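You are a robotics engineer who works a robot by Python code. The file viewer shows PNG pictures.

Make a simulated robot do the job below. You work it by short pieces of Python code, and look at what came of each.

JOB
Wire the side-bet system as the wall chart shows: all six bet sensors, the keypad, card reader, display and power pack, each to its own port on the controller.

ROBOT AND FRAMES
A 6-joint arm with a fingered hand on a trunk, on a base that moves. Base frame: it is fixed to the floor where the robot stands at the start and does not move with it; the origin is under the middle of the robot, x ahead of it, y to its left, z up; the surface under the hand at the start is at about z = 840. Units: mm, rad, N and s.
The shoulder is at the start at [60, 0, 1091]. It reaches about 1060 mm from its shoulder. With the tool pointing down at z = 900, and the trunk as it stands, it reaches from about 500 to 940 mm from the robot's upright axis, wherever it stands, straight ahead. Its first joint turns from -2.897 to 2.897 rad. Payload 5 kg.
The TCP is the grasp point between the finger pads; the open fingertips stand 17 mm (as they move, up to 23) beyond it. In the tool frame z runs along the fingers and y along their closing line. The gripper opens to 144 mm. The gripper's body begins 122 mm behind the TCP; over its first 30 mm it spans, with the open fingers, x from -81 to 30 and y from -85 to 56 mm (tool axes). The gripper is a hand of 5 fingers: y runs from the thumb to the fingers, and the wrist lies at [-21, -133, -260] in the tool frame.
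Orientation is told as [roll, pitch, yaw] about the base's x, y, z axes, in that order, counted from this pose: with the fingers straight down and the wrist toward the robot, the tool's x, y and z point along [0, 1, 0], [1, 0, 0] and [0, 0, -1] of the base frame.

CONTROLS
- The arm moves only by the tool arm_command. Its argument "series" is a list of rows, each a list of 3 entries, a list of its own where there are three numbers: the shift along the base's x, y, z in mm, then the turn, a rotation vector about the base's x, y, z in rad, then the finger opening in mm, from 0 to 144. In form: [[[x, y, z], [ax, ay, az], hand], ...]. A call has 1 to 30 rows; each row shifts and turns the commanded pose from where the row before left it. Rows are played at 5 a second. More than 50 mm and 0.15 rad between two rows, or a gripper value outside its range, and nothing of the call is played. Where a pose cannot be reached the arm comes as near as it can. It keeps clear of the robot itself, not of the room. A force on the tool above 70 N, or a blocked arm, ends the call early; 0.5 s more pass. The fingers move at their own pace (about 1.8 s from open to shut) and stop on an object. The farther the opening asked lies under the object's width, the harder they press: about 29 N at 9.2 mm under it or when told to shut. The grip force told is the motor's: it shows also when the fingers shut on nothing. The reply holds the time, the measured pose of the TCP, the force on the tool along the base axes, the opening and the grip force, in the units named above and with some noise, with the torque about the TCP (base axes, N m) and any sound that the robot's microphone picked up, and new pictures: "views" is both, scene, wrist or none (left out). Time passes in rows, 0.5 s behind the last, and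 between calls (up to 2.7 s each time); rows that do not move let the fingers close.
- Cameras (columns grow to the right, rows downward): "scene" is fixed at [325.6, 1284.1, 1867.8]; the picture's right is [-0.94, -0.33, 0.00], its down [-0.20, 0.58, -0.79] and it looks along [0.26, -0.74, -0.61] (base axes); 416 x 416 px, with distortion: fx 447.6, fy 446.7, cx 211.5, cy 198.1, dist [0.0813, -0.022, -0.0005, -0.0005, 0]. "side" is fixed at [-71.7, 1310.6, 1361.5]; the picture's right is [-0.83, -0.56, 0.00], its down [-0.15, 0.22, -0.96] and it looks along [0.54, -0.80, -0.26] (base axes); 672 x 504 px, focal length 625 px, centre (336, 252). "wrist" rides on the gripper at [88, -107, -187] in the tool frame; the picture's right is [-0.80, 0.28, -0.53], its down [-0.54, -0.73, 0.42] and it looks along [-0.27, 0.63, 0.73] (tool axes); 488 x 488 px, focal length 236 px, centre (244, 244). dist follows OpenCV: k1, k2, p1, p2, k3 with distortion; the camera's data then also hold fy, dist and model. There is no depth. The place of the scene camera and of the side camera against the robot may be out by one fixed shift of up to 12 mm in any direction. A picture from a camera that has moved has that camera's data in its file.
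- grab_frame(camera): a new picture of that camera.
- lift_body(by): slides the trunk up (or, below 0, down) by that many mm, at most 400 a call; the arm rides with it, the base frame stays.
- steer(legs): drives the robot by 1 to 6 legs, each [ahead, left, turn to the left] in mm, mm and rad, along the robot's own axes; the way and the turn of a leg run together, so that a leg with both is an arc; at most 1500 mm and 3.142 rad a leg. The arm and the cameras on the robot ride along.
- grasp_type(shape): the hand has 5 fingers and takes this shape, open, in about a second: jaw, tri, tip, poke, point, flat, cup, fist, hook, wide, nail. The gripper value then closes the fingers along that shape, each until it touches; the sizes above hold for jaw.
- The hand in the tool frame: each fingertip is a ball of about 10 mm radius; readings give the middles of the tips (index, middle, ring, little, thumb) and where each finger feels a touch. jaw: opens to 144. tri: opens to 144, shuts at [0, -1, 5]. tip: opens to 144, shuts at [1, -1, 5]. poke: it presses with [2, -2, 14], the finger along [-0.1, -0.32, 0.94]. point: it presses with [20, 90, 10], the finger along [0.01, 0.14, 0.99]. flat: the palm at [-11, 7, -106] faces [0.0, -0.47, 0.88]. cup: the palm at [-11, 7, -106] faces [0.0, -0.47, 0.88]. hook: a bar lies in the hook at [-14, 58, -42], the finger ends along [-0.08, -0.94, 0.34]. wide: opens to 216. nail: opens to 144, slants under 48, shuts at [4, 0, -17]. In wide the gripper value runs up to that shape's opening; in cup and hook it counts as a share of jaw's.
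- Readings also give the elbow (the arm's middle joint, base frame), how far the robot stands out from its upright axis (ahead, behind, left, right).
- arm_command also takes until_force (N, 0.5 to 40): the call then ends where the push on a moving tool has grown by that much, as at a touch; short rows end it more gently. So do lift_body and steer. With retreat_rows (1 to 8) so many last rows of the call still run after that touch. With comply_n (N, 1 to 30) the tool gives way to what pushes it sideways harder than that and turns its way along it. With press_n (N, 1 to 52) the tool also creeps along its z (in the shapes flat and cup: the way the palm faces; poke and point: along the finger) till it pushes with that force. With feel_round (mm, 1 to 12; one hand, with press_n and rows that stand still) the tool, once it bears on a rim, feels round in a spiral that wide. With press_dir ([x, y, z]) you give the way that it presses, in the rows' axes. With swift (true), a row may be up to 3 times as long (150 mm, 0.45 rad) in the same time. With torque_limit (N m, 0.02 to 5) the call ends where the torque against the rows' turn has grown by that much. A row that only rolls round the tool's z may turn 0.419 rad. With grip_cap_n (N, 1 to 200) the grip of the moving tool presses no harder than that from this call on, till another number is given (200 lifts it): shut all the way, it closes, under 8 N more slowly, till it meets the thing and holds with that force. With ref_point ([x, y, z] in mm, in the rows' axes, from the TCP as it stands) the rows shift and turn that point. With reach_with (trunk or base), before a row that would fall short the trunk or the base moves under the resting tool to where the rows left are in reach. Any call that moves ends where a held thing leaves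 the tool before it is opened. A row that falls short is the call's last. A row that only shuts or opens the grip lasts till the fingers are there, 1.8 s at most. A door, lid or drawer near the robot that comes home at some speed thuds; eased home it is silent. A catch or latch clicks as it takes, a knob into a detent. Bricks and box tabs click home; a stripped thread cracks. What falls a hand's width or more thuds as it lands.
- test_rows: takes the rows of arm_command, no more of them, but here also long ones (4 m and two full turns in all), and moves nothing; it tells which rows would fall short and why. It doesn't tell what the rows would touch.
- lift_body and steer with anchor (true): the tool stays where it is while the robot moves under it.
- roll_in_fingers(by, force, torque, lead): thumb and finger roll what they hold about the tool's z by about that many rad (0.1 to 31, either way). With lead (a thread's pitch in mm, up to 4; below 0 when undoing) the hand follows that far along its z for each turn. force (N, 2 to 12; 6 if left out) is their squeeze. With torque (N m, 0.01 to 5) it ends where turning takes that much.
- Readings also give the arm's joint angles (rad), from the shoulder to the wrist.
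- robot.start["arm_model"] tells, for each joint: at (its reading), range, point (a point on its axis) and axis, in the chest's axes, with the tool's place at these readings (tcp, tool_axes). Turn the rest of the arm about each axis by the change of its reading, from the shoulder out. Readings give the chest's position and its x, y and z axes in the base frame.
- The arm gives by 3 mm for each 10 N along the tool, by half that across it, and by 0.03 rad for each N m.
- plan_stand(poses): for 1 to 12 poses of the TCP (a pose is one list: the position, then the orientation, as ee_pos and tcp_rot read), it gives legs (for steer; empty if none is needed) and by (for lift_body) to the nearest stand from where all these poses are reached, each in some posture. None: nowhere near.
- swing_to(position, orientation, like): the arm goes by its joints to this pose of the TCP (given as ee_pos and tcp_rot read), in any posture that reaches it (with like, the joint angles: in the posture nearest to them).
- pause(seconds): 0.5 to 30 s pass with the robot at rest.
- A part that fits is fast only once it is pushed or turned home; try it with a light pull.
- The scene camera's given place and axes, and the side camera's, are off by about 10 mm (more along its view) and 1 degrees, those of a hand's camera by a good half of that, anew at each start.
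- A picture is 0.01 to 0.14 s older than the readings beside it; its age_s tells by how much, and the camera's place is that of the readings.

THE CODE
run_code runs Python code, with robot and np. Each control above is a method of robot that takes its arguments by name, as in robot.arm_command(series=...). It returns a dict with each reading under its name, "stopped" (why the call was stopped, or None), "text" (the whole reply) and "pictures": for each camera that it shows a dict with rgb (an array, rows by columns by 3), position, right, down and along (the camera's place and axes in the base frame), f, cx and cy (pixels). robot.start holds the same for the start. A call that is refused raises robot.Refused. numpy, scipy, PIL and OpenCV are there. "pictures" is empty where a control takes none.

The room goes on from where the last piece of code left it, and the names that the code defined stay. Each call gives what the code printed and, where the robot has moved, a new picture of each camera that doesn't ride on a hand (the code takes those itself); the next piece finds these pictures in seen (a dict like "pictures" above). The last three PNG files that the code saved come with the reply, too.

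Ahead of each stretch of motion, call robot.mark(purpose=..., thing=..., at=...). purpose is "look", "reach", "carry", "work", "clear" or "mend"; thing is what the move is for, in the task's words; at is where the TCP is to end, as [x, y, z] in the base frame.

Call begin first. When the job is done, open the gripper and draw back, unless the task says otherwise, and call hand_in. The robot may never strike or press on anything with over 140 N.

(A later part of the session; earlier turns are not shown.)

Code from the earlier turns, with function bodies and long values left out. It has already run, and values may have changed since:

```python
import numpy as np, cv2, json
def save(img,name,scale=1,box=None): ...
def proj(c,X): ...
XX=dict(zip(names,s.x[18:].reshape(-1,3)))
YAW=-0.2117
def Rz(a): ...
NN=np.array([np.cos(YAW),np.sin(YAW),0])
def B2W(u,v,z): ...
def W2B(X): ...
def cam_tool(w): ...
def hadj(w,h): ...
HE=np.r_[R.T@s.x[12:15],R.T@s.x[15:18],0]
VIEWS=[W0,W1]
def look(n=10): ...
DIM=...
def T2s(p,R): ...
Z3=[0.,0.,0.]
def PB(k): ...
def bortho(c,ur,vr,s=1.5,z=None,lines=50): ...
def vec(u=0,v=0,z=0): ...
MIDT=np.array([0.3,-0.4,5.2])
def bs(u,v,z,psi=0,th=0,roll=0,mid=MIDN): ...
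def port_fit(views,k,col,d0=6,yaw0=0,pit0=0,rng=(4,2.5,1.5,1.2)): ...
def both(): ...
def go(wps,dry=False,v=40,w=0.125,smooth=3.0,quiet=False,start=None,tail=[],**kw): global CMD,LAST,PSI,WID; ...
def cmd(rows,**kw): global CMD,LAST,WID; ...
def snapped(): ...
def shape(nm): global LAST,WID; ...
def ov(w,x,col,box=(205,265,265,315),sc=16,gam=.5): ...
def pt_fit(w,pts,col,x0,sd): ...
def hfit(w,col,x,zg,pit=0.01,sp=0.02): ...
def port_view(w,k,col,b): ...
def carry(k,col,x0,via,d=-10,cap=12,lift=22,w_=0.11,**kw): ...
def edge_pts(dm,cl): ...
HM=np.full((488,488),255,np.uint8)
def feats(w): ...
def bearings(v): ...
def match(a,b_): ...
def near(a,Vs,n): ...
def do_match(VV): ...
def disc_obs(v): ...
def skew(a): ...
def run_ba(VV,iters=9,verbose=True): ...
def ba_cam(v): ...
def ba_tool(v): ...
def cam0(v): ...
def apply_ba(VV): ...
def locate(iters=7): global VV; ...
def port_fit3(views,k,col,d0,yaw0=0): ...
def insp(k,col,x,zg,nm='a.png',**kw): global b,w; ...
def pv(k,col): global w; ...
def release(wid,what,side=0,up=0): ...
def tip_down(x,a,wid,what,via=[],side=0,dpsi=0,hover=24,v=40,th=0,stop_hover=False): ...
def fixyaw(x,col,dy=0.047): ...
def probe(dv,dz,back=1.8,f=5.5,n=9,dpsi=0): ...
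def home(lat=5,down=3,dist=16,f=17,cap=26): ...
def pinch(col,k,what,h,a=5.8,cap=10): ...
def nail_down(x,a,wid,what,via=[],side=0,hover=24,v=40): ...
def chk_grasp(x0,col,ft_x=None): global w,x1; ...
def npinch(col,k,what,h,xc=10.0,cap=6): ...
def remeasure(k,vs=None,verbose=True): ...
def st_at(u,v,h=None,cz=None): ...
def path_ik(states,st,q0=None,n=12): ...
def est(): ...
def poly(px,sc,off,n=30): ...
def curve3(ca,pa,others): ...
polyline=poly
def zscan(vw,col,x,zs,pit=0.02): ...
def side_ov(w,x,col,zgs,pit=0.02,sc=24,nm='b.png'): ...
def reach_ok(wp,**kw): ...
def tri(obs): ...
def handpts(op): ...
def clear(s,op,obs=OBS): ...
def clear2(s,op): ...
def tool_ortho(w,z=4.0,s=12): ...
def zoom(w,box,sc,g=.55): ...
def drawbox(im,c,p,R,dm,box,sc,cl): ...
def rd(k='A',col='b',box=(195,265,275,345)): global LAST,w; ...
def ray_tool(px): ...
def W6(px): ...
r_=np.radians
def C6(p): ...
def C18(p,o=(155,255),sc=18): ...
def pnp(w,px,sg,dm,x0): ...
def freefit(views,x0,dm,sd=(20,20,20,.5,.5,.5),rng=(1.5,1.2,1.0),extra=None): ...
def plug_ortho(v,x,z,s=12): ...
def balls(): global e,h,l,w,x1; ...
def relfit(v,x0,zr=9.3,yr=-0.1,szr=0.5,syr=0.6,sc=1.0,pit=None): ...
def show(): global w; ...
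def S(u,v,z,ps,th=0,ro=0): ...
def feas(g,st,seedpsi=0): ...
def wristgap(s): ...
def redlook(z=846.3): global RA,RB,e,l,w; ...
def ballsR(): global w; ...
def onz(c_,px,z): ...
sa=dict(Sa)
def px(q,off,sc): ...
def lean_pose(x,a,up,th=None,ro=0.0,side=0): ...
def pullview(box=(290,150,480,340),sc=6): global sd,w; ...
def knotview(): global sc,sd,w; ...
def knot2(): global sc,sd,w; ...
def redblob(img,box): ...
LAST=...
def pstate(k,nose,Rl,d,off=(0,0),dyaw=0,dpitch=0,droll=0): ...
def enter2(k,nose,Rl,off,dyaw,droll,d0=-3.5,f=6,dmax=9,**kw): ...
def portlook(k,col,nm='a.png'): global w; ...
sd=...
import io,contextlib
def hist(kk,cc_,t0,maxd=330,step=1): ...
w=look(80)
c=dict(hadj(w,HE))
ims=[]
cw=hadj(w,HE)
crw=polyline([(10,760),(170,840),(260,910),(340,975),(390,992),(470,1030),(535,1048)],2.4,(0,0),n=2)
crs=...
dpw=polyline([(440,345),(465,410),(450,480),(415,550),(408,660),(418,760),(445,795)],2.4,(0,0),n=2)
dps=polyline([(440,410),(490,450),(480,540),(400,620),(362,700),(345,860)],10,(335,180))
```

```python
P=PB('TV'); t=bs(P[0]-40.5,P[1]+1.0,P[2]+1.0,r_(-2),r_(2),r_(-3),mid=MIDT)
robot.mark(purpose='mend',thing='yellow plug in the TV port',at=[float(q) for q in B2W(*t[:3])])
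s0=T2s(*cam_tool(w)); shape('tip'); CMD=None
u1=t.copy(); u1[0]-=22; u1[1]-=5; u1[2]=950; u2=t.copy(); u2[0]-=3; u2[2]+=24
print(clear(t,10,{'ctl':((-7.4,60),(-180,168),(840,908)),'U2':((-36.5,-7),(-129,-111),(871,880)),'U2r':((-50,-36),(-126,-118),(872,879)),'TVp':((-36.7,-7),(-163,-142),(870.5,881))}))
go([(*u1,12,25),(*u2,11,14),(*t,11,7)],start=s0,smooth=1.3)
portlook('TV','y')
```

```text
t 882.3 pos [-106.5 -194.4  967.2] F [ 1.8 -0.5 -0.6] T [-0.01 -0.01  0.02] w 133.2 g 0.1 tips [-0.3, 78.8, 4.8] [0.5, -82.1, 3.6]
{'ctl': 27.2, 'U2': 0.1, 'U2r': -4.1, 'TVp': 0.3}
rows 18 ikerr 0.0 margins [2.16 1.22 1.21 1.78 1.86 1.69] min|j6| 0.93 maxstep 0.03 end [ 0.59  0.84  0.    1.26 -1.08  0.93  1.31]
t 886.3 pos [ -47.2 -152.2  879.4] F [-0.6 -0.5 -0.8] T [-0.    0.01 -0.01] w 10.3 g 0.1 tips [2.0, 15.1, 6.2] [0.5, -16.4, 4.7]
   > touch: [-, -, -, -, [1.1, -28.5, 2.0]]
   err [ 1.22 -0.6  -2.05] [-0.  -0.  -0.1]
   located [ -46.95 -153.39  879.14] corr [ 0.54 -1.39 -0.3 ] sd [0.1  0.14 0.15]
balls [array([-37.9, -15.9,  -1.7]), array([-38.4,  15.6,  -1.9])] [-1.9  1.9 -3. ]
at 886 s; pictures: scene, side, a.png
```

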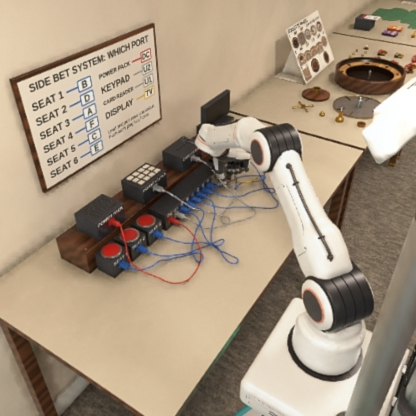

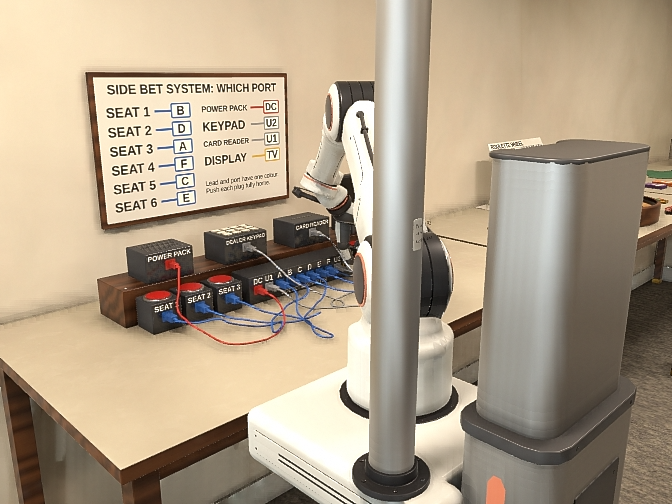

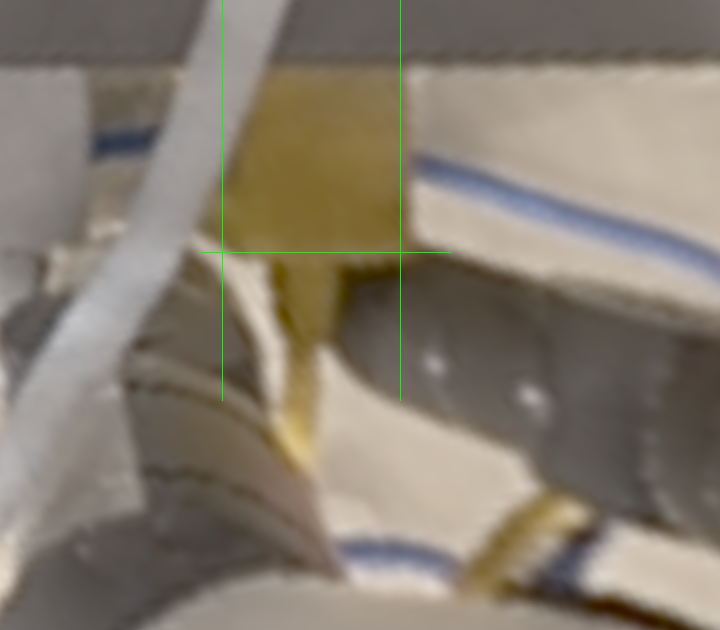

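```python
cmd([[vec(-1.2,0.3,2.4),Z3,11.],[Z3,Z3,0.]],grip_cap_n=8)
portlook('TV','y')
robot.mark(purpose='work',thing='push the yellow plug home in port TV',at=[float(q) for q in B2W(-45,-152.5,881)])
cmd([[vec(1.3,0.1,-0.05),Z3,0.]]*12,until_force=17,grip_cap_n=13)
print(snapped(),Rz(YAW).T@np.array(LAST['wrist_force']))
portlook('TV','y','b.png')
```

```text
t 887.4 pos [ -47.8 -152.5  880.4] F [-0.1 -0.  -0.6] T [-0.06  0.02  0.  ] w 0.1 g 7.6 tips [2.2, 9.7, 6.9] [0.5, -12.2, 5.0]
   > touch: [[2.6, 2.7, 7.3], -, -, -, [0.7, -4.3, 6.7]]
   located [ -48.03 -153.    880.92] corr [ 0.13 -0.25  0.13] sd [0.09 0.13 0.14]
balls [array([-38.6, -10.2,  -0.8]), array([-39.6,  11.8,  -0.2])] [-1.9  1.9 -3.1]
t 889.7 pos [ -46.3 -150.8  880.1] F [-5.4 -0.7  1.7] T [-0.01  0.02 -0.06] w 0.1 g 12.9 tips [2.5, 9.6, 7.2] [-1.3, -10.7, 6.7]
   > touch: [[5.4, 4.1, 5.6], -, -, -, [0.4, -3.5, 7.5]]
   > stopped in row 9: the force on the tool changed by as much as was asked; the commanded pose now lies on the row's line, as far along as the tool got
False [-5.36 -0.74  1.7 ]
   located [ -46.54 -153.07  879.99] corr [ 0.92 -1.2  -0.47] sd [0.09 0.13 0.14]
balls [array([-37. , -10.2,  -2.1]), array([-39.9,  10.2,  -2.8])] [-2.5  1.5 -3. ]
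at 890 s; pictures: scene, side, a.png, b.png
```

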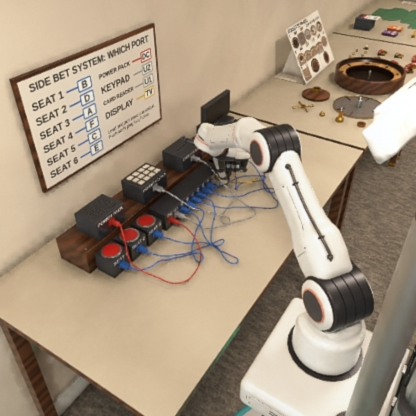

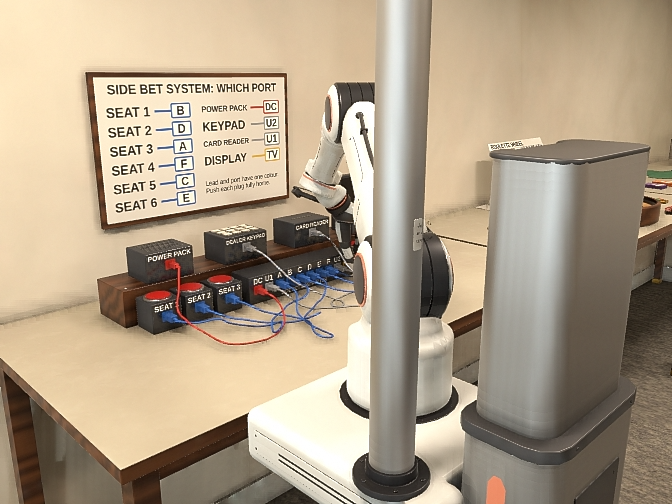

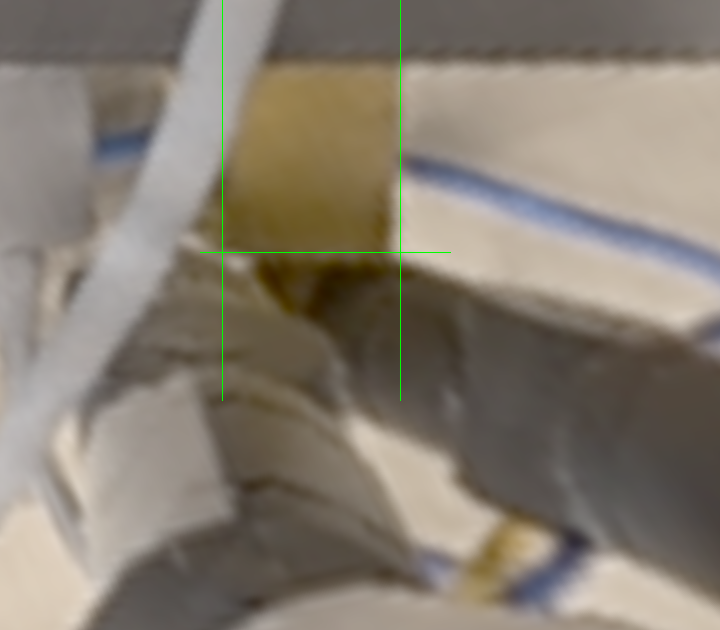

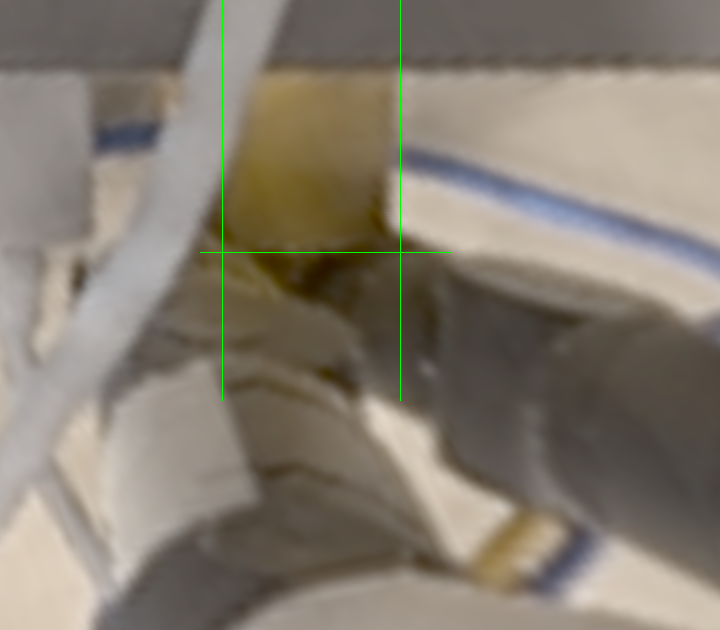

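```python
release(9,'yellow plug in the TV port')
P=PB('U2'); t=bs(P[0]-40.5,P[1]-1.6,P[2]+1.6,r_(-1),r_(2),r_(-1),mid=MIDT)
s_0=both(); u1=s_0.copy(); u1[0]-=3; u1[2]+=21; u2=t.copy(); u2[0]-=2; u2[2]+=20
robot.mark(purpose='mend',thing='grey plug in the U2 port',at=[float(q) for q in B2W(*t[:3])])
go([(*u1,9,8),(*u2,9,12)],smooth=1.2,until_force=4)
portlook('U2','g'); 
for kk,cc_ in(('F','b'),('U2','g'),('TV','y')): port_fit([w],kk,cc_,d0=DIM[cc_][3]-1.5,rng=(2.5,1.5,1.2))
save(zoom(w,(130,200,330,400),5,.6),'b.png')
```

```text
t 891.2 pos [ -45.  -151.8  879.4] F [-1.9 -0.  -0.2] T [-0.03 -0.05  0.  ] w 14.0 g 6.5 tips [1.9, 11.9, 4.4] [0.2, -11.2, 2.8]
   > touch: [[6.4, 5.9, 5.8], -, -, -, [4.9, -6.3, 3.9]]
rows 7 ikerr 0.0 margins [2.28 1.22 1.21 1.78 1.91 1.69] min|j6| 0.94 maxstep 0.03 end [ 0.56  0.76  0.    1.33 -1.03  0.95  1.27]
t 892.5 pos [ -49.5 -150.1  892.7] F [ 0.1  0.1 -0.1] T [-0.02  0.02  0.03] w 9.0 g 0.1 tips [0.7, 15.2, 5.9] [0.9, -15.9, 3.9]
   > stopped in row 4: the held thing left the tool; the commanded pose is now the measured one
   located [ -48.43 -151.89  892.83] corr [ 0.45  0.27 -0.18] sd [0.09 0.13 0.15]
balls [array([-40.7, -47.5,  12.3]), array([-39.5, -16.3,  12.7])] [-2.   2.1 -3.1]
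F gap 1.23 off [0.23 0.29] ypr [0.7 0.7 5.3] sd [0.39 0.36 0.59] [1.1 3.  1.5] c 0.26 55
U2 gap 1.28 off [-0.6   0.15] ypr [-0.2  1.7 -0. ] sd [0.49 0.56 0.58] [1.9 3.8 2. ] c 0.17 48
TV gap 1.28 off [-0.12  0.06] ypr [ 0.5 -0.1 -0.4] sd [0.37 0.51 0.57] [1.6 2.7 1.7] c 0.11 55
at 892 s; pictures: scene, side, a.png, b.png
```

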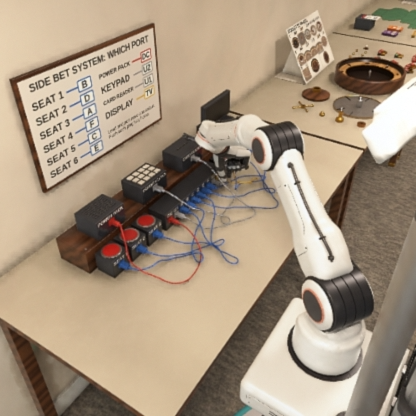

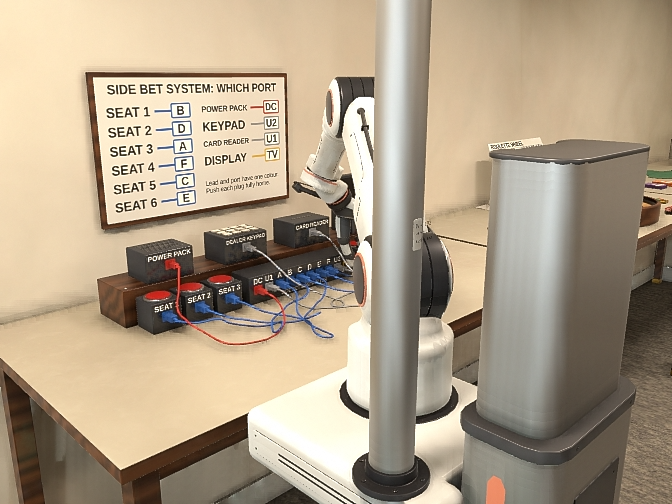

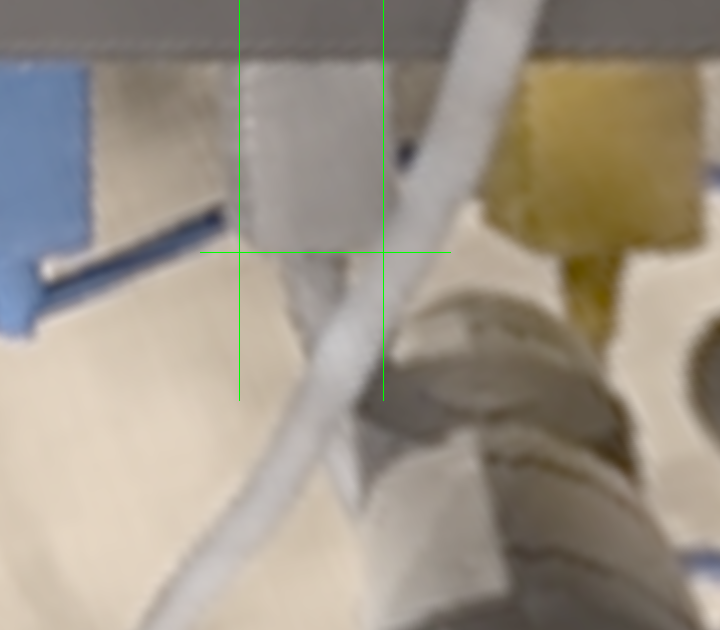

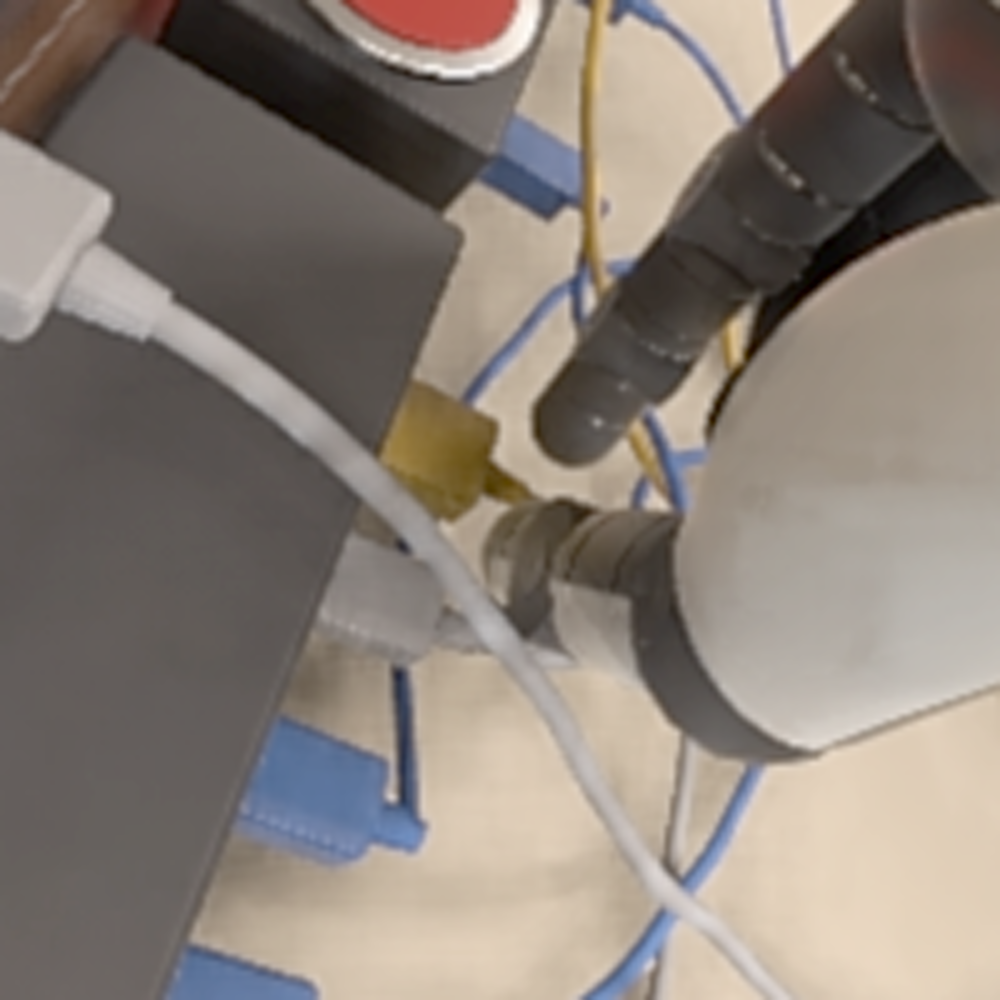

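```python
for kk,cc_,t0 in(('CR','g',880),('KP','g',830),('S1','b',850),('S2','b',830),('S3','b',830),('DC','r',850),('U1','g',848),('A','b',848),('B','b',848),('C','b',848),('D','b',848),('E','b',885),('S4','b',885),('DP','y',885),('PP','r',875)):
    print('--',kk); hist(kk,cc_,t0,maxd=345)
```

```text
-- CR
886 124 CR gap 1.27 off [0.35 0.68] ypr [-1.2  1.  -2.6] sd [0.11 0.32 0.43] [0.7 1.  1.1] c 0.18 82
887 125 CR gap 1.16 off [0.28 0.64] ypr [-1.3  0.9 -2.2] sd [0.11 0.32 0.43] [0.7 1.1 1.1] c 0.18 78
890 123 CR gap 1.18 off [0.11 0.51] ypr [-1.4  0.6 -1.7] sd [0.1  0.32 0.44] [0.7 1.  1.2] c 0.16 77
892 136 CR gap 1.15 off [0.19 0.59] ypr [-1.2  0.8 -2.5] sd [0.11 0.31 0.45] [0.7 1.2 1.3] c 0.19 77
-- KP
831 198 KP gap 1.78 off [0.67 0.75] ypr [ 0.5 -2.  -6.8] sd [0.22 0.74 0.4 ] [1.4 1.  1. ] c 0.4 98
834 193 KP gap 1.96 off [0.84 0.52] ypr [ 2.2 -1.9 -7. ] sd [0.13 0.7  0.41] [1.  0.9 1.1] c 0.37 103
836 192 KP gap 2.11 off [1.37 0.6 ] ypr [ 1.2 -0.8 -7.1] sd [0.12 0.68 0.41] [1.  0.9 1.1] c 0.32 106
839 191 KP gap 1.95 off [0.81 0.42] ypr [ 1.2 -1.3 -7.6] sd [0.12 0.65 0.39] [1.2 1.1 1.1] c 0.34 86
840 196 KP gap 1.97 off [0.95 0.55] ypr [ 1.4 -1.6 -7.3] sd [0.14 0.68 0.39] [1.3 1.1 1.1] c 0.34 87
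843 190 KP gap 1.99 off [1.   0.77] ypr [-0.3 -0.9 -6.9] sd [0.17 0.67 0.42] [1.2 1.1 1.1] c 0.4 100
845 185 KP gap 1.86 off [0.93 0.73] ypr [ 1.  -1.7 -6.7] sd [0.14 0.66 0.42] [1.1 0.9 1. ] c 0.41 97
848 182 KP gap 2.12 off [1.59 0.67] ypr [ 0.   0.  -7.7] sd [0.11 0.6  0.43] [1.  0.9 1.3] c 0.4 96
850 204 KP gap 1.86 off [-0.06  0.28] ypr [ 2.  -1.7 -2.3] sd [0.14 0.57 0.49] [1.  1.1 1.3] c 0.17 86
-- S1
855 228 S1 gap 0.81 off [0.63 0.18] ypr [-2.2  2.2  2.1] sd [0.42 0.46 0.58] [1.3 2.8 1.5] c 0.24 50
-- S2
-- S3
831 197 S3 gap 1.37 off [ 0.63 -0.06] ypr [0.4 0.3 0.9] sd [0.26 0.32 0.59] [1.1 2.3 2. ] c 0.05 48
840 207 S3 gap 1.25 off [0.59 0.25] ypr [-1.2  0.7  4.1] sd [0.42 0.43 0.58] [1.2 2.6 1.5] c 0.23 52
843 202 S3 gap 1.63 off [-0.03 -0.11] ypr [ 0.5 -1.4 -5.6] sd [0.37 0.26 0.58] [1.1 3.8 0.9] c 0.2 60
845 203 S3 gap 1.57 off [ 0.07 -0.08] ypr [ 0.3 -0.7 -4.4] sd [0.44 0.29 0.59] [1.1 3.8 0.9] c 0.17 55
848 205 S3 gap 1.76 off [ 0.19 -0.05] ypr [ 0.5 -2.1 -2.7] sd [0.56 0.32 0.59] [1.1 3.9 1. ] c 0.13 51
850 238 S3 gap 1.35 off [0.97 0.2 ] ypr [-0.2  1.   6.2] sd [0.32 0.27 0.59] [0.8 2.9 1.2] c 0.23 61
-- DC
-- U1
-- A
850 298 A gap 1.09 off [-0.08  0.22] ypr [-2.   1.  -0.3] sd [0.32 0.62 0.56] [2.8 3.2 1.7] c 0.15 62
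-- B
850 319 B gap 1.48 off [-0.25  0.24] ypr [-0.9  1.2 -0.4] sd [0.29 0.71 0.55] [2.7 2.8 2. ] c 0.16 59
-- C
850 343 C gap 1.31 off [0.16 0.03] ypr [2.  0.6 0.1] sd [0.36 0.72 0.54] [3.2 3.  1.7] c 0.06 61
-- D
-- E
886 202 E gap 1.26 off [0.21 0.24] ypr [1.6 6.5 4.3] sd [0.31 0.27 0.59] [0.7 2.8 0.9] c 0.22 48
887 204 E gap 1.22 off [0.01 0.22] ypr [1.1 6.6 4.6] sd [0.29 0.23 0.59] [0.6 2.6 0.9] c 0.19 51
890 204 E gap 1.15 off [0.19 0.26] ypr [1.5 6.9 4.7] sd [0.31 0.28 0.59] [0.8 2.8 0.9] c 0.24 48
892 215 E gap 1.41 off [-0.08  0.21] ypr [0.8 5.9 4.1] sd [0.29 0.23 0.59] [0.6 2.7 0.8] c 0.19 52
-- S4
-- DP
886 313 DP gap 1.35 off [-0.58  0.06] ypr [-1.1 -3.2 -3.6] sd [0.13 0.92 0.35] [1.1 0.8 0.7] c 0.14 112
887 314 DP gap 1.43 off [-0.22  0.05] ypr [-4.2 -1.7 -3.3] sd [0.14 0.92 0.35] [1.3 0.9 0.7] c 0.13 112
890 312 DP gap 1.43 off [-0.21  0.01] ypr [-5.  -1.2 -3.5] sd [0.14 0.94 0.35] [1.3 0.9 0.7] c 0.13 110
892 319 DP gap 0.9 off [0.14 0.33] ypr [-2.3  3.  -8.6] sd [0.17 0.98 0.4 ] [1.7 1.2 1.1] c 0.42 91
-- PP
at 892 s; pictures: none, as the robot has not moved
```

```python
hist('KP','g',120,maxd=300)
vs=[v for v in VIEWS if 'r' in v and round(v['r']['time']) in(843,850)]; vc=[v for v in VIEWS if 'r' in v and round(v['r']['time']) in(831,892)]
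ims=[]
for v,kk in((vs[0],'KP'),(vs[-1],'KP'),(vc[-1],'CR')):
    c=dict(hadj(v,HE)); c['rgb']=(255*(v['rgb']/255.)**.8).astype(np.uint8); P=PB(kk)
    o=bortho(c,(P[0]-45,P[0]+8),(P[1]-20,P[1]+20),s=12,z=P[2]+0.4+3.9,lines=1000).copy()[:636,:480].copy()
    for uu in(0,-1.2,-28): r=int((8-uu)*12); cv2.line(o,(0,r),(60,r),(0,255,0),1); cv2.line(o,(420,r),(480,r),(0,255,0),1)
    ims.append(o)
save(np.hstack(ims),'a.png')
x,_,im=port_fit([vs[0]],'KP','g',d0=8.3,rng=(2.5,1.5,1.2)); x,_,im2=port_fit([vs[-1]],'KP','g',d0=8.3,rng=(2.5,1.5,1.2)); save(np.hstack([im,im2]),'b.png')
for kk in('KP','CR','DP','PP'): print(kk,PB(kk)); remeasure(kk)
```

```text
4] c 0.22 73
549 120 KP gap 2.02 off [0.31 0.23] ypr [ 1.7 -0.  -3.2] sd [0.09 0.24 0.42] [0.7 1.5 1.3] c 0.17 72
552 120 KP gap 1.96 off [0.29 0.32] ypr [ 2.4 -1.5 -3.1] sd [0.07 0.26 0.46] [0.7 1.3 1.5] c 0.18 73
569 216 KP gap 1.78 off [0.13 0.35] ypr [ 1.   0.3 -1.3] sd [0.2  0.37 0.53] [1.1 1.9 2. ] c 0.14 68
571 134 KP gap 1.99 off [0.41 0.69] ypr [ 1.  -0.2 -1.8] sd [0.14 0.38 0.43] [0.8 1.  1.2] c 0.17 77
573 180 KP gap 1.66 off [ 0.08 -0.01] ypr [0.9 1.9 0. ] sd [0.25 0.27 0.51] [1.  2.6 1.9] c 0.12 66
576 134 KP gap 1.97 off [0.32 0.51] ypr [ 1.3 -0.6 -1.6] sd [0.12 0.39 0.45] [0.8 1.  1.2] c 0.16 83
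578 134 KP gap 1.96 off [0.4  0.53] ypr [ 2.3 -1.8 -1.9] sd [0.1  0.34 0.4 ] [0.8 1.2 1.2] c 0.12 75
580 135 KP gap 1.93 off [0.31 0.49] ypr [ 1.8 -1.4 -1.5] sd [0.1  0.35 0.4 ] [0.9 1.3 1.2] c 0.14 74
583 252 KP gap 2.25 off [0.97 0.43] ypr [-0.1 -0.7 -7.5] sd [0.15 0.83 0.41] [1.4 1.  1.1] c 0.32 105
586 251 KP gap 2.18 off [0.8  0.35] ypr [-8.2  2.8 -6.7] sd [0.17 0.84 0.4 ] [1.6 1.  1. ] c 0.32 101
589 252 KP gap 2.0 off [0.42 0.37] ypr [ 1.5 -1.8 -6.8] sd [0.12 0.83 0.41] [1.4 1.  1. ] c 0.26 89
619 184 KP gap 1.55 off [0.2  0.08] ypr [ 1.2  0.2 -0.1] sd [0.17 0.26 0.54] [0.9 2.  2. ] c 0.18 67
622 131 KP gap 1.98 off [0.3  0.44] ypr [ 1.8 -1.5 -1.5] sd [0.1  0.34 0.38] [0.8 1.2 1.2] c 0.13 74
624 131 KP gap 2.1 off [0.04 0.17] ypr [ 2.3 -2.5 -1.5] sd [0.07 0.4  0.48] [0.8 1.  1.2] c 0.12 78
626 132 KP gap 2.1 off [0.12 0.28] ypr [ 2.3 -2.7 -1.4] sd [0.08 0.41 0.49] [0.8 1.  1.1] c 0.13 79
626 132 KP gap 2.07 off [0.09 0.25] ypr [ 2.5 -3.  -1.5] sd [0.08 0.41 0.49] [0.8 1.  1.1] c 0.14 80
628 131 KP gap 2.26 off [-0.05 -0.02] ypr [ 1.9 -2.2 -1.5] sd [0.08 0.31 0.37] [0.7 0.9 1.2] c 0.11 93
629 132 KP gap 2.1 off [0.03 0.17] ypr [ 2.1 -2.6 -1.5] sd [0.08 0.34 0.38] [0.7 1.  1.2] c 0.12 86
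630 129 KP gap 2.09 off [0.09 0.26] ypr [ 2.1 -2.2 -1.8] sd [0.07 0.34 0.44] [0.7 1.1 1.2] c 0.13 80
632 132 KP gap 2.0 off [0.23 0.32] ypr [ 2.3 -2.5 -1.6] sd [0.07 0.34 0.43] [0.7 1.1 1.2] c 0.1 74
632 132 KP gap 2.0 off [0.23 0.33] ypr [ 2.3 -2.5 -1.6] sd [0.07 0.34 0.43] [0.7 1.1 1.2] c 0.1 74
632 132 KP gap 2.0 off [0.22 0.32] ypr [ 2.3 -2.5 -1.6] sd [0.07 0.34 0.43] [0.7 1.1 1.2] c 0.1 74
635 184 KP gap 1.87 off [1.01 0.56] ypr [-4.5  0.9 -8.4] sd [0.15 0.69 0.37] [1.3 0.9 0.9] c 0.35 85
636 181 KP gap 2.08 off [1.01 0.5 ] ypr [ 2.7 -2.6 -8.8] sd [0.12 0.67 0.37] [0.9 0.7 0.9] c 0.37 95
638 181 KP gap 1.96 off [0.88 0.59] ypr [ 3.1 -2.7 -7. ] sd [0.13 0.68 0.36] [0.9 0.7 0.8] c 0.34 94
640 174 KP gap 1.99 off [1.44 0.74] ypr [ 1.9 -2.2 -8.6] sd [0.11 0.57 0.33] [1.1 0.8 0.9] c 0.42 81
641 174 KP gap 2.01 off [1.22 0.69] ypr [ 1.4 -1.9 -7.9] sd [0.11 0.59 0.33] [1.1 0.9 0.9] c 0.4 84
642 178 KP gap 1.78 off [1.43 0.69] ypr [-4.1  1.9 -7.3] sd [0.14 0.66 0.4 ] [1.4 1.  1. ] c 0.38 92
645 141 KP gap 1.92 off [0.21 0.41] ypr [ 0.9 -0.7 -1.6] sd [0.12 0.38 0.46] [0.8 1.1 1.3] c 0.14 81
648 142 KP gap 1.93 off [0.22 0.42] ypr [ 1.  -0.9 -1.7] sd [0.12 0.4  0.46] [0.8 1.  1.2] c 0.17 81
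649 140 KP gap 1.99 off [0.24 0.4 ] ypr [ 1.7 -1.8 -1.8] sd [0.15 0.37 0.4 ] [1.  1.4 1.2] c 0.13 70
649 140 KP gap 2.0 off [0.28 0.44] ypr [ 1.8 -1.9 -1.8] sd [0.15 0.37 0.4 ] [1.  1.4 1.2] c 0.14 71
662 222 KP gap 2.2 off [0.69 0.66] ypr [-0.6 -2.  -9.4] sd [0.4  0.75 0.4 ] [1.7 1.  1.1] c 0.43 78
664 207 KP gap 1.86 off [0.24 0.83] ypr [-3.  -1.2 -6.6] sd [0.46 0.77 0.36] [1.8 0.9 0.7] c 0.38 77
667 194 KP gap 2.02 off [1.14 0.75] ypr [ 0.8 -1.7 -8.1] sd [0.18 0.66 0.41] [1.2 0.9 1.2] c 0.43 96
667 194 KP gap 2.03 off [1.15 0.73] ypr [ 0.8 -1.7 -8.2] sd [0.17 0.66 0.41] [1.2 0.9 1.2] c 0.43 96
668 178 KP gap 1.91 off [0.09 0.39] ypr [ 3.  -2.8 -3.2] sd [0.09 0.61 0.44] [0.9 0.9 1. ] c 0.16 71
671 165 KP gap 1.91 off [-0.14  0.36] ypr [ 2.  -2.4 -2.4] sd [0.09 0.53 0.4 ] [1. 1. 1.] c 0.15 70
671 165 KP gap 1.91 off [-0.13  0.35] ypr [ 2.3 -2.5 -2.5] sd [0.09 0.53 0.4 ] [0.9 1.  1. ] c 0.14 69
672 169 KP gap 1.84 off [-0.29  0.26] ypr [ 2.7 -3.  -2.6] sd [0.08 0.56 0.42] [1.  0.9 1. ] c 0.15 69
673 169 KP gap 1.89 off [1.44 0.57] ypr [ 2.3 -2.  -8.9] sd [0.09 0.56 0.45] [1.1 1.  1.4] c 0.48 71
676 155 KP gap 1.88 off [-0.02  0.51] ypr [ 2.4 -2.7 -2.2] sd [0.09 0.51 0.38] [0.8 0.9 1. ] c 0.13 69
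677 152 KP gap 1.88 off [0.12 0.6 ] ypr [ 2.8 -2.9 -2.2] sd [0.09 0.49 0.36] [0.9 0.9 1. ] c 0.13 68
677 152 KP gap 1.88 off [0.1  0.57] ypr [ 2.8 -2.9 -2.3] sd [0.09 0.49 0.36] [0.9 0.9 1. ] c 0.13 66
679 130 KP gap 1.8 off [0.   0.19] ypr [ 2.2 -2.9 -1.8] sd [0.3  0.58 0.52] [1.4 1.3 1. ] c 0.12 58
680 131 KP gap 2.06 off [-0.05  0.03] ypr [ 2.7 -3.2 -2. ] sd [0.09 0.41 0.4 ] [0.7 0.8 0.9] c 0.12 76
681 130 KP gap 1.48 off [0.52 0.56] ypr [ 1.1 -1.4 -1.5] sd [0.11 0.48 0.44] [0.8 0.9 0.8] c 0.16 70
683 205 KP gap 1.55 off [-0.04  0.38] ypr [ 1.3 -1.7 -2.4] sd [0.28 0.54 0.48] [1.5 1.5 1.7] c 0.2 76
686 181 KP gap 1.61 off [0.37 0.64] ypr [ 2.6 -2.9 -6.1] sd [0.24 0.67 0.37] [1.3 0.9 1. ] c 0.27 75
687 181 KP gap 1.64 off [0.4  0.69] ypr [ 1.8 -2.7 -6.2] sd [0.25 0.66 0.36] [1.2 0.8 0.9] c 0.33 82
690 202 KP gap 1.88 off [0.52 0.68] ypr [ 0.8 -2.3 -6.9] sd [0.21 0.72 0.38] [1.3 0.9 0.9] c 0.41 94
690 202 KP gap 1.89 off [0.57 0.73] ypr [ 0.4 -2.3 -7. ] sd [0.22 0.72 0.38] [1.3 0.9 1. ] c 0.42 96
691 172 KP gap 1.91 off [1.21 0.64] ypr [ 2.6 -2.5 -8.3] sd [0.08 0.57 0.36] [1.1 0.8 0.9] c 0.39 81
692 170 KP gap 2.01 off [0.94 0.45] ypr [ 3.4 -3.  -9.4] sd [0.08 0.56 0.36] [1.  0.8 1. ] c 0.4 73
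694 189 KP gap 1.79 off [-0.02  0.5 ] ypr [ 0.7 -1.2 -2.6] sd [0.16 0.58 0.46] [1.  1.  1.3] c 0.21 82
694 189 KP gap 1.79 off [-0.02  0.51] ypr [ 0.8 -1.2 -2.6] sd [0.16 0.58 0.46] [1.  1.  1.3] c 0.21 82
696 150 KP gap 1.99 off [0.64 0.69] ypr [ 2.3 -2.7 -6.1] sd [0.08 0.44 0.3 ] [0.8 0.7 0.8] c 0.25 71
698 151 KP gap 1.99 off [0.39 0.58] ypr [ 2.  -2.6 -6.1] sd [0.08 0.45 0.3 ] [0.7 0.7 0.7] c 0.21 71
699 161 KP gap 2.16 off [1.62 0.74] ypr [ 1.  -0.6 -9. ] sd [0.11 0.41 0.34] [0.9 1.  1.4] c 0.49 83
699 161 KP gap 2.17 off [1.62 0.74] ypr [ 0.9 -0.6 -8.9] sd [0.11 0.41 0.34] [0.9 1.  1.4] c 0.49 84
702 151 KP gap 1.52 off [-0.    0.49] ypr [ 0.4 -1.  -1. ] sd [0.3  0.39 0.45] [1.2 1.6 1.3] c 0.08 61
703 146 KP gap 1.53 off [-0.13  0.17] ypr [-0.5  1.3 -0.7] sd [0.26 0.34 0.43] [1.  1.4 1.5] c 0.09 66
705 145 KP gap 1.51 off [-0.16  0.03] ypr [-0.7  1.7 -1.1] sd [0.23 0.34 0.42] [1.1 1.5 1.5] c 0.12 69
708 143 KP gap 1.59 off [0.09 0.32] ypr [ 1.3 -1.  -1.7] sd [0.18 0.36 0.46] [1.  1.4 1.5] c 0.1 72
711 142 KP gap 1.68 off [-0.15  0.21] ypr [-0.9  1.5  0. ] sd [0.17 0.36 0.47] [1.  1.5 1.6] c 0.13 63
831 198 KP gap 1.78 off [0.67 0.75] ypr [ 0.5 -2.  -6.8] sd [0.22 0.74 0.4 ] [1.4 1.  1. ] c 0.4 98
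834 193 KP gap 1.96 off [0.84 0.52] ypr [ 2.2 -1.9 -7. ] sd [0.13 0.7  0.41] [1.  0.9 1.1] c 0.37 103
836 192 KP gap 2.11 off [1.37 0.6 ] ypr [ 1.2 -0.8 -7.1] sd [0.12 0.68 0.41] [1.  0.9 1.1] c 0.32 106
839 191 KP gap 1.95 off [0.81 0.42] ypr [ 1.2 -1.3 -7.6] sd [0.12 0.65 0.39] [1.2 1.1 1.1] c 0.34 86
840 196 KP gap 1.97 off [0.95 0.55] ypr [ 1.4 -1.6 -7.3] sd [0.14 0.68 0.39] [1.3 1.1 1.1] c 0.34 87
843 190 KP gap 1.99 off [1.   0.77] ypr [-0.3 -0.9 -6.9] sd [0.17 0.67 0.42] [1.2 1.1 1.1] c 0.4 100
845 185 KP gap 1.86 off [0.93 0.73] ypr [ 1.  -1.7 -6.7] sd [0.14 0.66 0.42] [1.1 0.9 1. ] c 0.41 97
848 182 KP gap 2.12 off [1.59 0.67] ypr [ 0.   0.  -7.7] sd [0.11 0.6  0.43] [1.  0.9 1.3] c 0.4 96
850 204 KP gap 1.86 off [-0.06  0.28] ypr [ 2.  -1.7 -2.3] sd [0.14 0.57 0.49] [1.  1.1 1.3] c 0.17 86
KP gap 1.99 off [1.   0.77] ypr [-0.3 -0.9 -6.9] sd [0.17 0.67 0.42] [1.2 1.1 1.1] c 0.4 100
KP gap 1.86 off [-0.06  0.28] ypr [ 2.  -1.7 -2.3] sd [0.14 0.57 0.49] [1.  1.1 1.3] c 0.17 86
KP [ 72.07 115.08 960.31]
KP 4 delta [-0.07  0.62  0.27] sd [0.31 0.34 0.38]
CR [  72.26 -104.41  960.31]
CR 20 delta [-0.1   0.51  0.43] sd [0.07 0.16 0.17]
DP [  72.48 -333.78  960.31]
DP 7 delta [ 0.27 -0.54 -0.15] sd [0.26 0.27 0.33]
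PP [ 71.88 324.52 960.31]
PP 11 delta [-0.12  0.62  0.08] sd [0.14 0.29 0.22]
at 892 s; pictures: a.png, b.png
```

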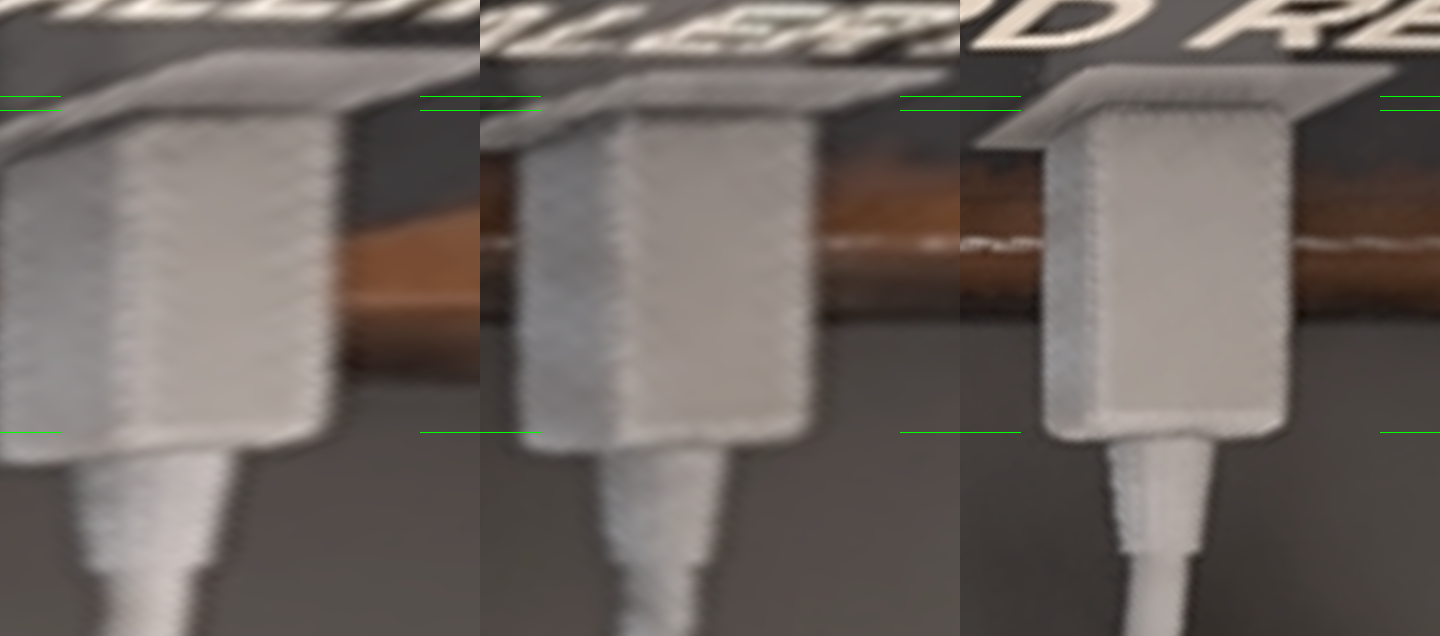

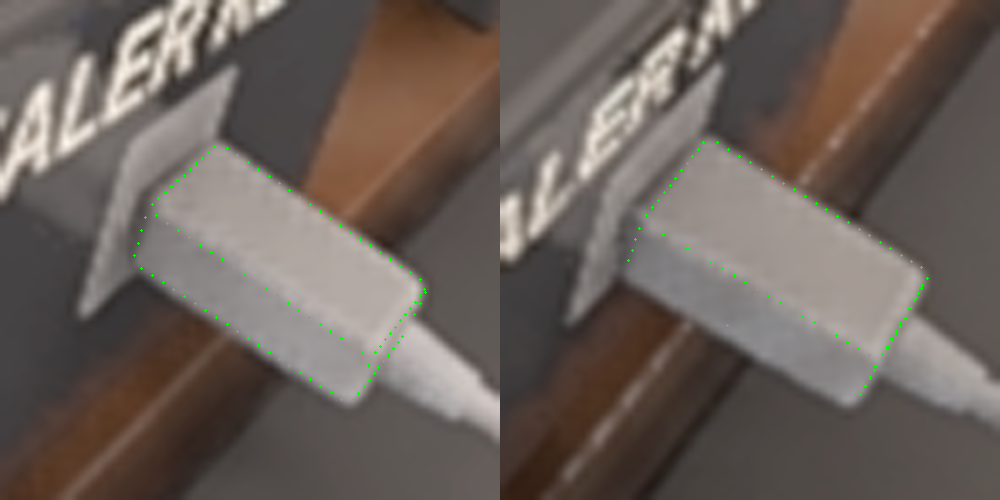

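```python
with contextlib.redirect_stdout(io.StringIO()) as f: hist('KP','g',100,maxd=300)
print('\n'.join([s for s in f.getvalue().split('\n') if s and int(s.split()[0])<549]))
with contextlib.redirect_stdout(io.StringIO()) as f: hist('U1','g',380,maxd=260)
L_=[s for s in f.getvalue().split('\n') if s]; print('\n'.join(L_[:6]+L_[-10:]))
with contextlib.redirect_stdout(io.StringIO()) as f: hist('S2','b',380,maxd=330)
L_=[s for s in f.getvalue().split('\n') if s]; print('\n'.join(L_[-6:]))
```

```text
182 187 KP gap 15.16 off [0.39 0.44] ypr [-2.8  9.1  0.4] sd [1.19 0.25 0.47] [0.5 1.  1.3] c 0.19 74
185 199 KP gap 2.82 off [0.33 0.22] ypr [-0.6  1.6  0.9] sd [2.57 0.22 0.56] [0.8 3.2 1.7] c 0.08 56
276 198 KP gap 1.88 off [0.21 0.64] ypr [-4.6  1.1 -6.2] sd [0.42 0.6  0.44] [1.3 1.  1. ] c 0.29 84
277 184 KP gap 2.02 off [0.71 0.9 ] ypr [-5.3  0.7 -6.9] sd [0.46 0.69 0.41] [1.4 0.9 0.8] c 0.4 78
378 141 KP gap 1.78 off [0.23 0.73] ypr [ 2.1 -3.  -2.1] sd [0.14 0.53 0.38] [0.8 0.8 1.1] c 0.18 73
378 141 KP gap 1.81 off [0.25 0.74] ypr [ 1.9 -2.8 -2.1] sd [0.14 0.52 0.38] [0.9 0.8 1.1] c 0.2 73
380 136 KP gap 1.83 off [0.07 0.51] ypr [ 1.9 -2.8 -1.9] sd [0.09 0.44 0.36] [0.8 0.9 1.1] c 0.14 67
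382 139 KP gap 1.85 off [-0.04  0.39] ypr [ 2.4 -3.1 -1.8] sd [0.09 0.44 0.38] [0.8 1.  1.1] c 0.12 65
386 138 KP gap 1.5 off [-0.39  0.73] ypr [-1.3 -1.3 -2.1] sd [0.27 0.63 0.33] [1.4 0.9 0.9] c 0.15 60
388 177 KP gap 2.41 off [0.39 0.62] ypr [-4.5  0.3 -6. ] sd [0.8  0.77 0.34] [2.7 1.  0.7] c 0.22 72
390 173 KP gap 1.54 off [0.45 0.73] ypr [ 1.1 -2.2 -6.3] sd [0.57 0.77 0.33] [2.4 0.9 0.8] c 0.24 63
392 142 KP gap 1.91 off [1.32 0.72] ypr [-6.4  3.8 -8.4] sd [0.13 0.49 0.36] [1.2 1.  1.1] c 0.41 79
394 139 KP gap 1.86 off [-0.1  0.4] ypr [ 2.6 -2.8 -2.1] sd [0.08 0.46 0.37] [0.8 0.9 1. ] c 0.13 70
397 139 KP gap 1.95 off [-0.14  0.31] ypr [ 3.8 -3.3 -2.5] sd [0.07 0.48 0.4 ] [0.8 0.8 1. ] c 0.1 70
513 107 KP gap 2.31 off [0.41 0.12] ypr [0.6 9.1 1.5] sd [0.07 0.1  0.4 ] [0.3 1.3 0.9] c 0.17 74
516 109 KP gap 1.72 off [0.58 0.2 ] ypr [ 2.8 -3.   2.3] sd [0.06 0.1  0.46] [0.3 1.4 0.9] c 0.15 83
544 120 KP gap 2.01 off [0.39 0.58] ypr [ 1.5  0.6 -3.1] sd [0.12 0.26 0.42] [0.6 1.2 1.2] c 0.2 77
546 119 KP gap 1.98 off [0.26 0.43] ypr [ 0.3  2.3 -2. ] sd [0.09 0.26 0.45] [0.7 1.2 1.4] c 0.22 73
508 251 U1 gap 1.98 off [1.83 0.02] ypr [2.7 0.7 0.8] sd [0.2  0.19 0.59] [0.6 3.3 1.5] c 0.23 74
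510 202 U1 gap 1.45 off [0.43 0.08] ypr [-0.4  0.5  1. ] sd [0.46 0.26 0.59] [0.8 3.8 1.6] c 0.08 49
544 209 U1 gap 1.66 off [ 0.59 -0.01] ypr [-1.3 -1.2  0.5] sd [0.53 0.37 0.59] [1.3 3.8 2. ] c 0.11 60
640 242 U1 gap 1.41 off [0.13 0.01] ypr [-3.   0.1  0.9] sd [0.49 0.83 0.57] [2.4 2.9 1.9] c 0.14 48
641 242 U1 gap 1.26 off [0.03 0.05] ypr [-3.2  0.3  0.6] sd [0.47 0.86 0.57] [2.5 3.  1.9] c 0.13 47
642 247 U1 gap 0.87 off [0.27 0.03] ypr [-4.1  2.3 -0.1] sd [0.38 0.79 0.57] [2.7 3.2 1.9] c 0.12 51
651 243 U1 gap 1.79 off [ 0.81 -0.01] ypr [-0.1  0.3  1.2] sd [0.2  0.28 0.56] [1.  2.9 2.1] c 0.17 83
660 231 U1 gap 1.04 off [ 1.   -0.09] ypr [ 0.2 -2.5  1.1] sd [0.23 0.21 0.59] [0.8 3.7 1.5] c 0.13 72
660 231 U1 gap 1.04 off [ 0.98 -0.09] ypr [ 0.1 -2.6  1. ] sd [0.23 0.21 0.59] [0.8 3.7 1.5] c 0.13 72
664 247 U1 gap 1.58 off [0.34 0.07] ypr [-4.6  3.4 -1.6] sd [0.15 0.63 0.52] [1.6 1.7 1.4] c 0.19 101
667 255 U1 gap 1.36 off [0.46 0.05] ypr [-2.1  0.8 -0.3] sd [0.28 0.62 0.55] [2.7 3.1 1.8] c 0.11 65
667 255 U1 gap 1.36 off [0.45 0.06] ypr [-2.1  0.7 -0.3] sd [0.28 0.62 0.55] [2.7 3.1 1.7] c 0.11 65
690 257 U1 gap 1.58 off [ 0.43 -0.04] ypr [-1.4  0.3  0.9] sd [0.26 0.65 0.55] [3.  3.2 2. ] c 0.1 59
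690 257 U1 gap 1.57 off [ 0.44 -0.04] ypr [-1.4  0.2  0.8] sd [0.26 0.65 0.55] [3.  3.2 2. ] c 0.1 61
699 239 U1 gap 1.19 off [ 0.25 -0.03] ypr [-1.4  0.8  1.1] sd [0.48 0.67 0.57] [2.3 3.4 1.9] c 0.13 52
699 239 U1 gap 1.19 off [ 0.25 -0.03] ypr [-1.5  0.9  1.1] sd [0.48 0.67 0.57] [2.3 3.3 1.9] c 0.13 52
583 208 S2 gap 1.58 off [ 0.22 -0.02] ypr [-1.6  4.9 -2.3] sd [0.33 0.28 0.58] [0.8 3.2 0.9] c 0.16 56
586 214 S2 gap 1.74 off [0.18 0.02] ypr [-1.8  4.3 -1.9] sd [0.44 0.35 0.59] [0.9 3.1 1. ] c 0.13 50
664 168 S2 gap 1.63 off [0.78 0.01] ypr [ 0.5 -0.   2. ] sd [0.32 0.09 0.6 ] [0.3 4.6 0.4] c 0.09 46
at 892 s; pictures: none, as the robot has not moved
```

```python
P=PB('KP'); t=bs(P[0]-40.0,P[1]-0.4,P[2]+0.3,r_(-2),r_(2),r_(-3),mid=MIDT); u2=t.copy(); u2[0]-=3; u2[2]+=24
s0=T2s(*cam_tool(w))
wp=[(-54,-152,925,*s0[3:],11,14),(-100,-130,965,0,0.03,-0.04,13,30),(-70,40,1005,0,0.03,-0.04,14,40),(*u2,14,28),(*t,14,7)]
if reach_ok(wp,smooth=2):
    robot.mark(purpose='mend',thing='grey plug in the keypad',at=[float(q) for q in B2W(*t[:3])])
    go(wp,start=s0,smooth=2)
    portlook('KP','g'); x,(p_,R_),im=port_fit([w],'KP','g',d0=8.1,rng=(2.5,1.5,1.2)); print(W2B(p_+R_[:,0]*-22)-P)
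```

```text
every row is in reach
rows 19 ikerr 0.0 margins [2.26 1.24 0.94 1.71 1.48 1.59] min|j6| 0.94 maxstep 0.09 end [ 0.16  0.67  0.    1.33 -1.15  1.35  1.41]
t 897.0 pos [ 31.7 116.7 965.8] F [-0.   0.7  0.2] T [ 0.   -0.01  0.01] w 12.6 g 0.0 tips [1.2, 15.4, 6.0] [-0.3, -18.5, 4.1]
   err [0.04 0.37 0.08] [-0.1  0.  -0.2]
   located [ 30.35 114.89 965.46] corr [-0.65  0.61 -0.14] sd [0.19 0.23 0.28]
balls [array([-40.9, -15.9,   0.1]), array([-41.2,  18.1,   0. ])] [-2.   2.  -3.2]
KP gap 1.45 off [0.19 0.12] ypr [-1.4  0.9 -0.8] sd [0.48 0.54 0.57] [2.1 3.3 1.8] c 0.08 56
[-36.84   1.09   0.72]
at 897 s; pictures: scene, side, a.png
```

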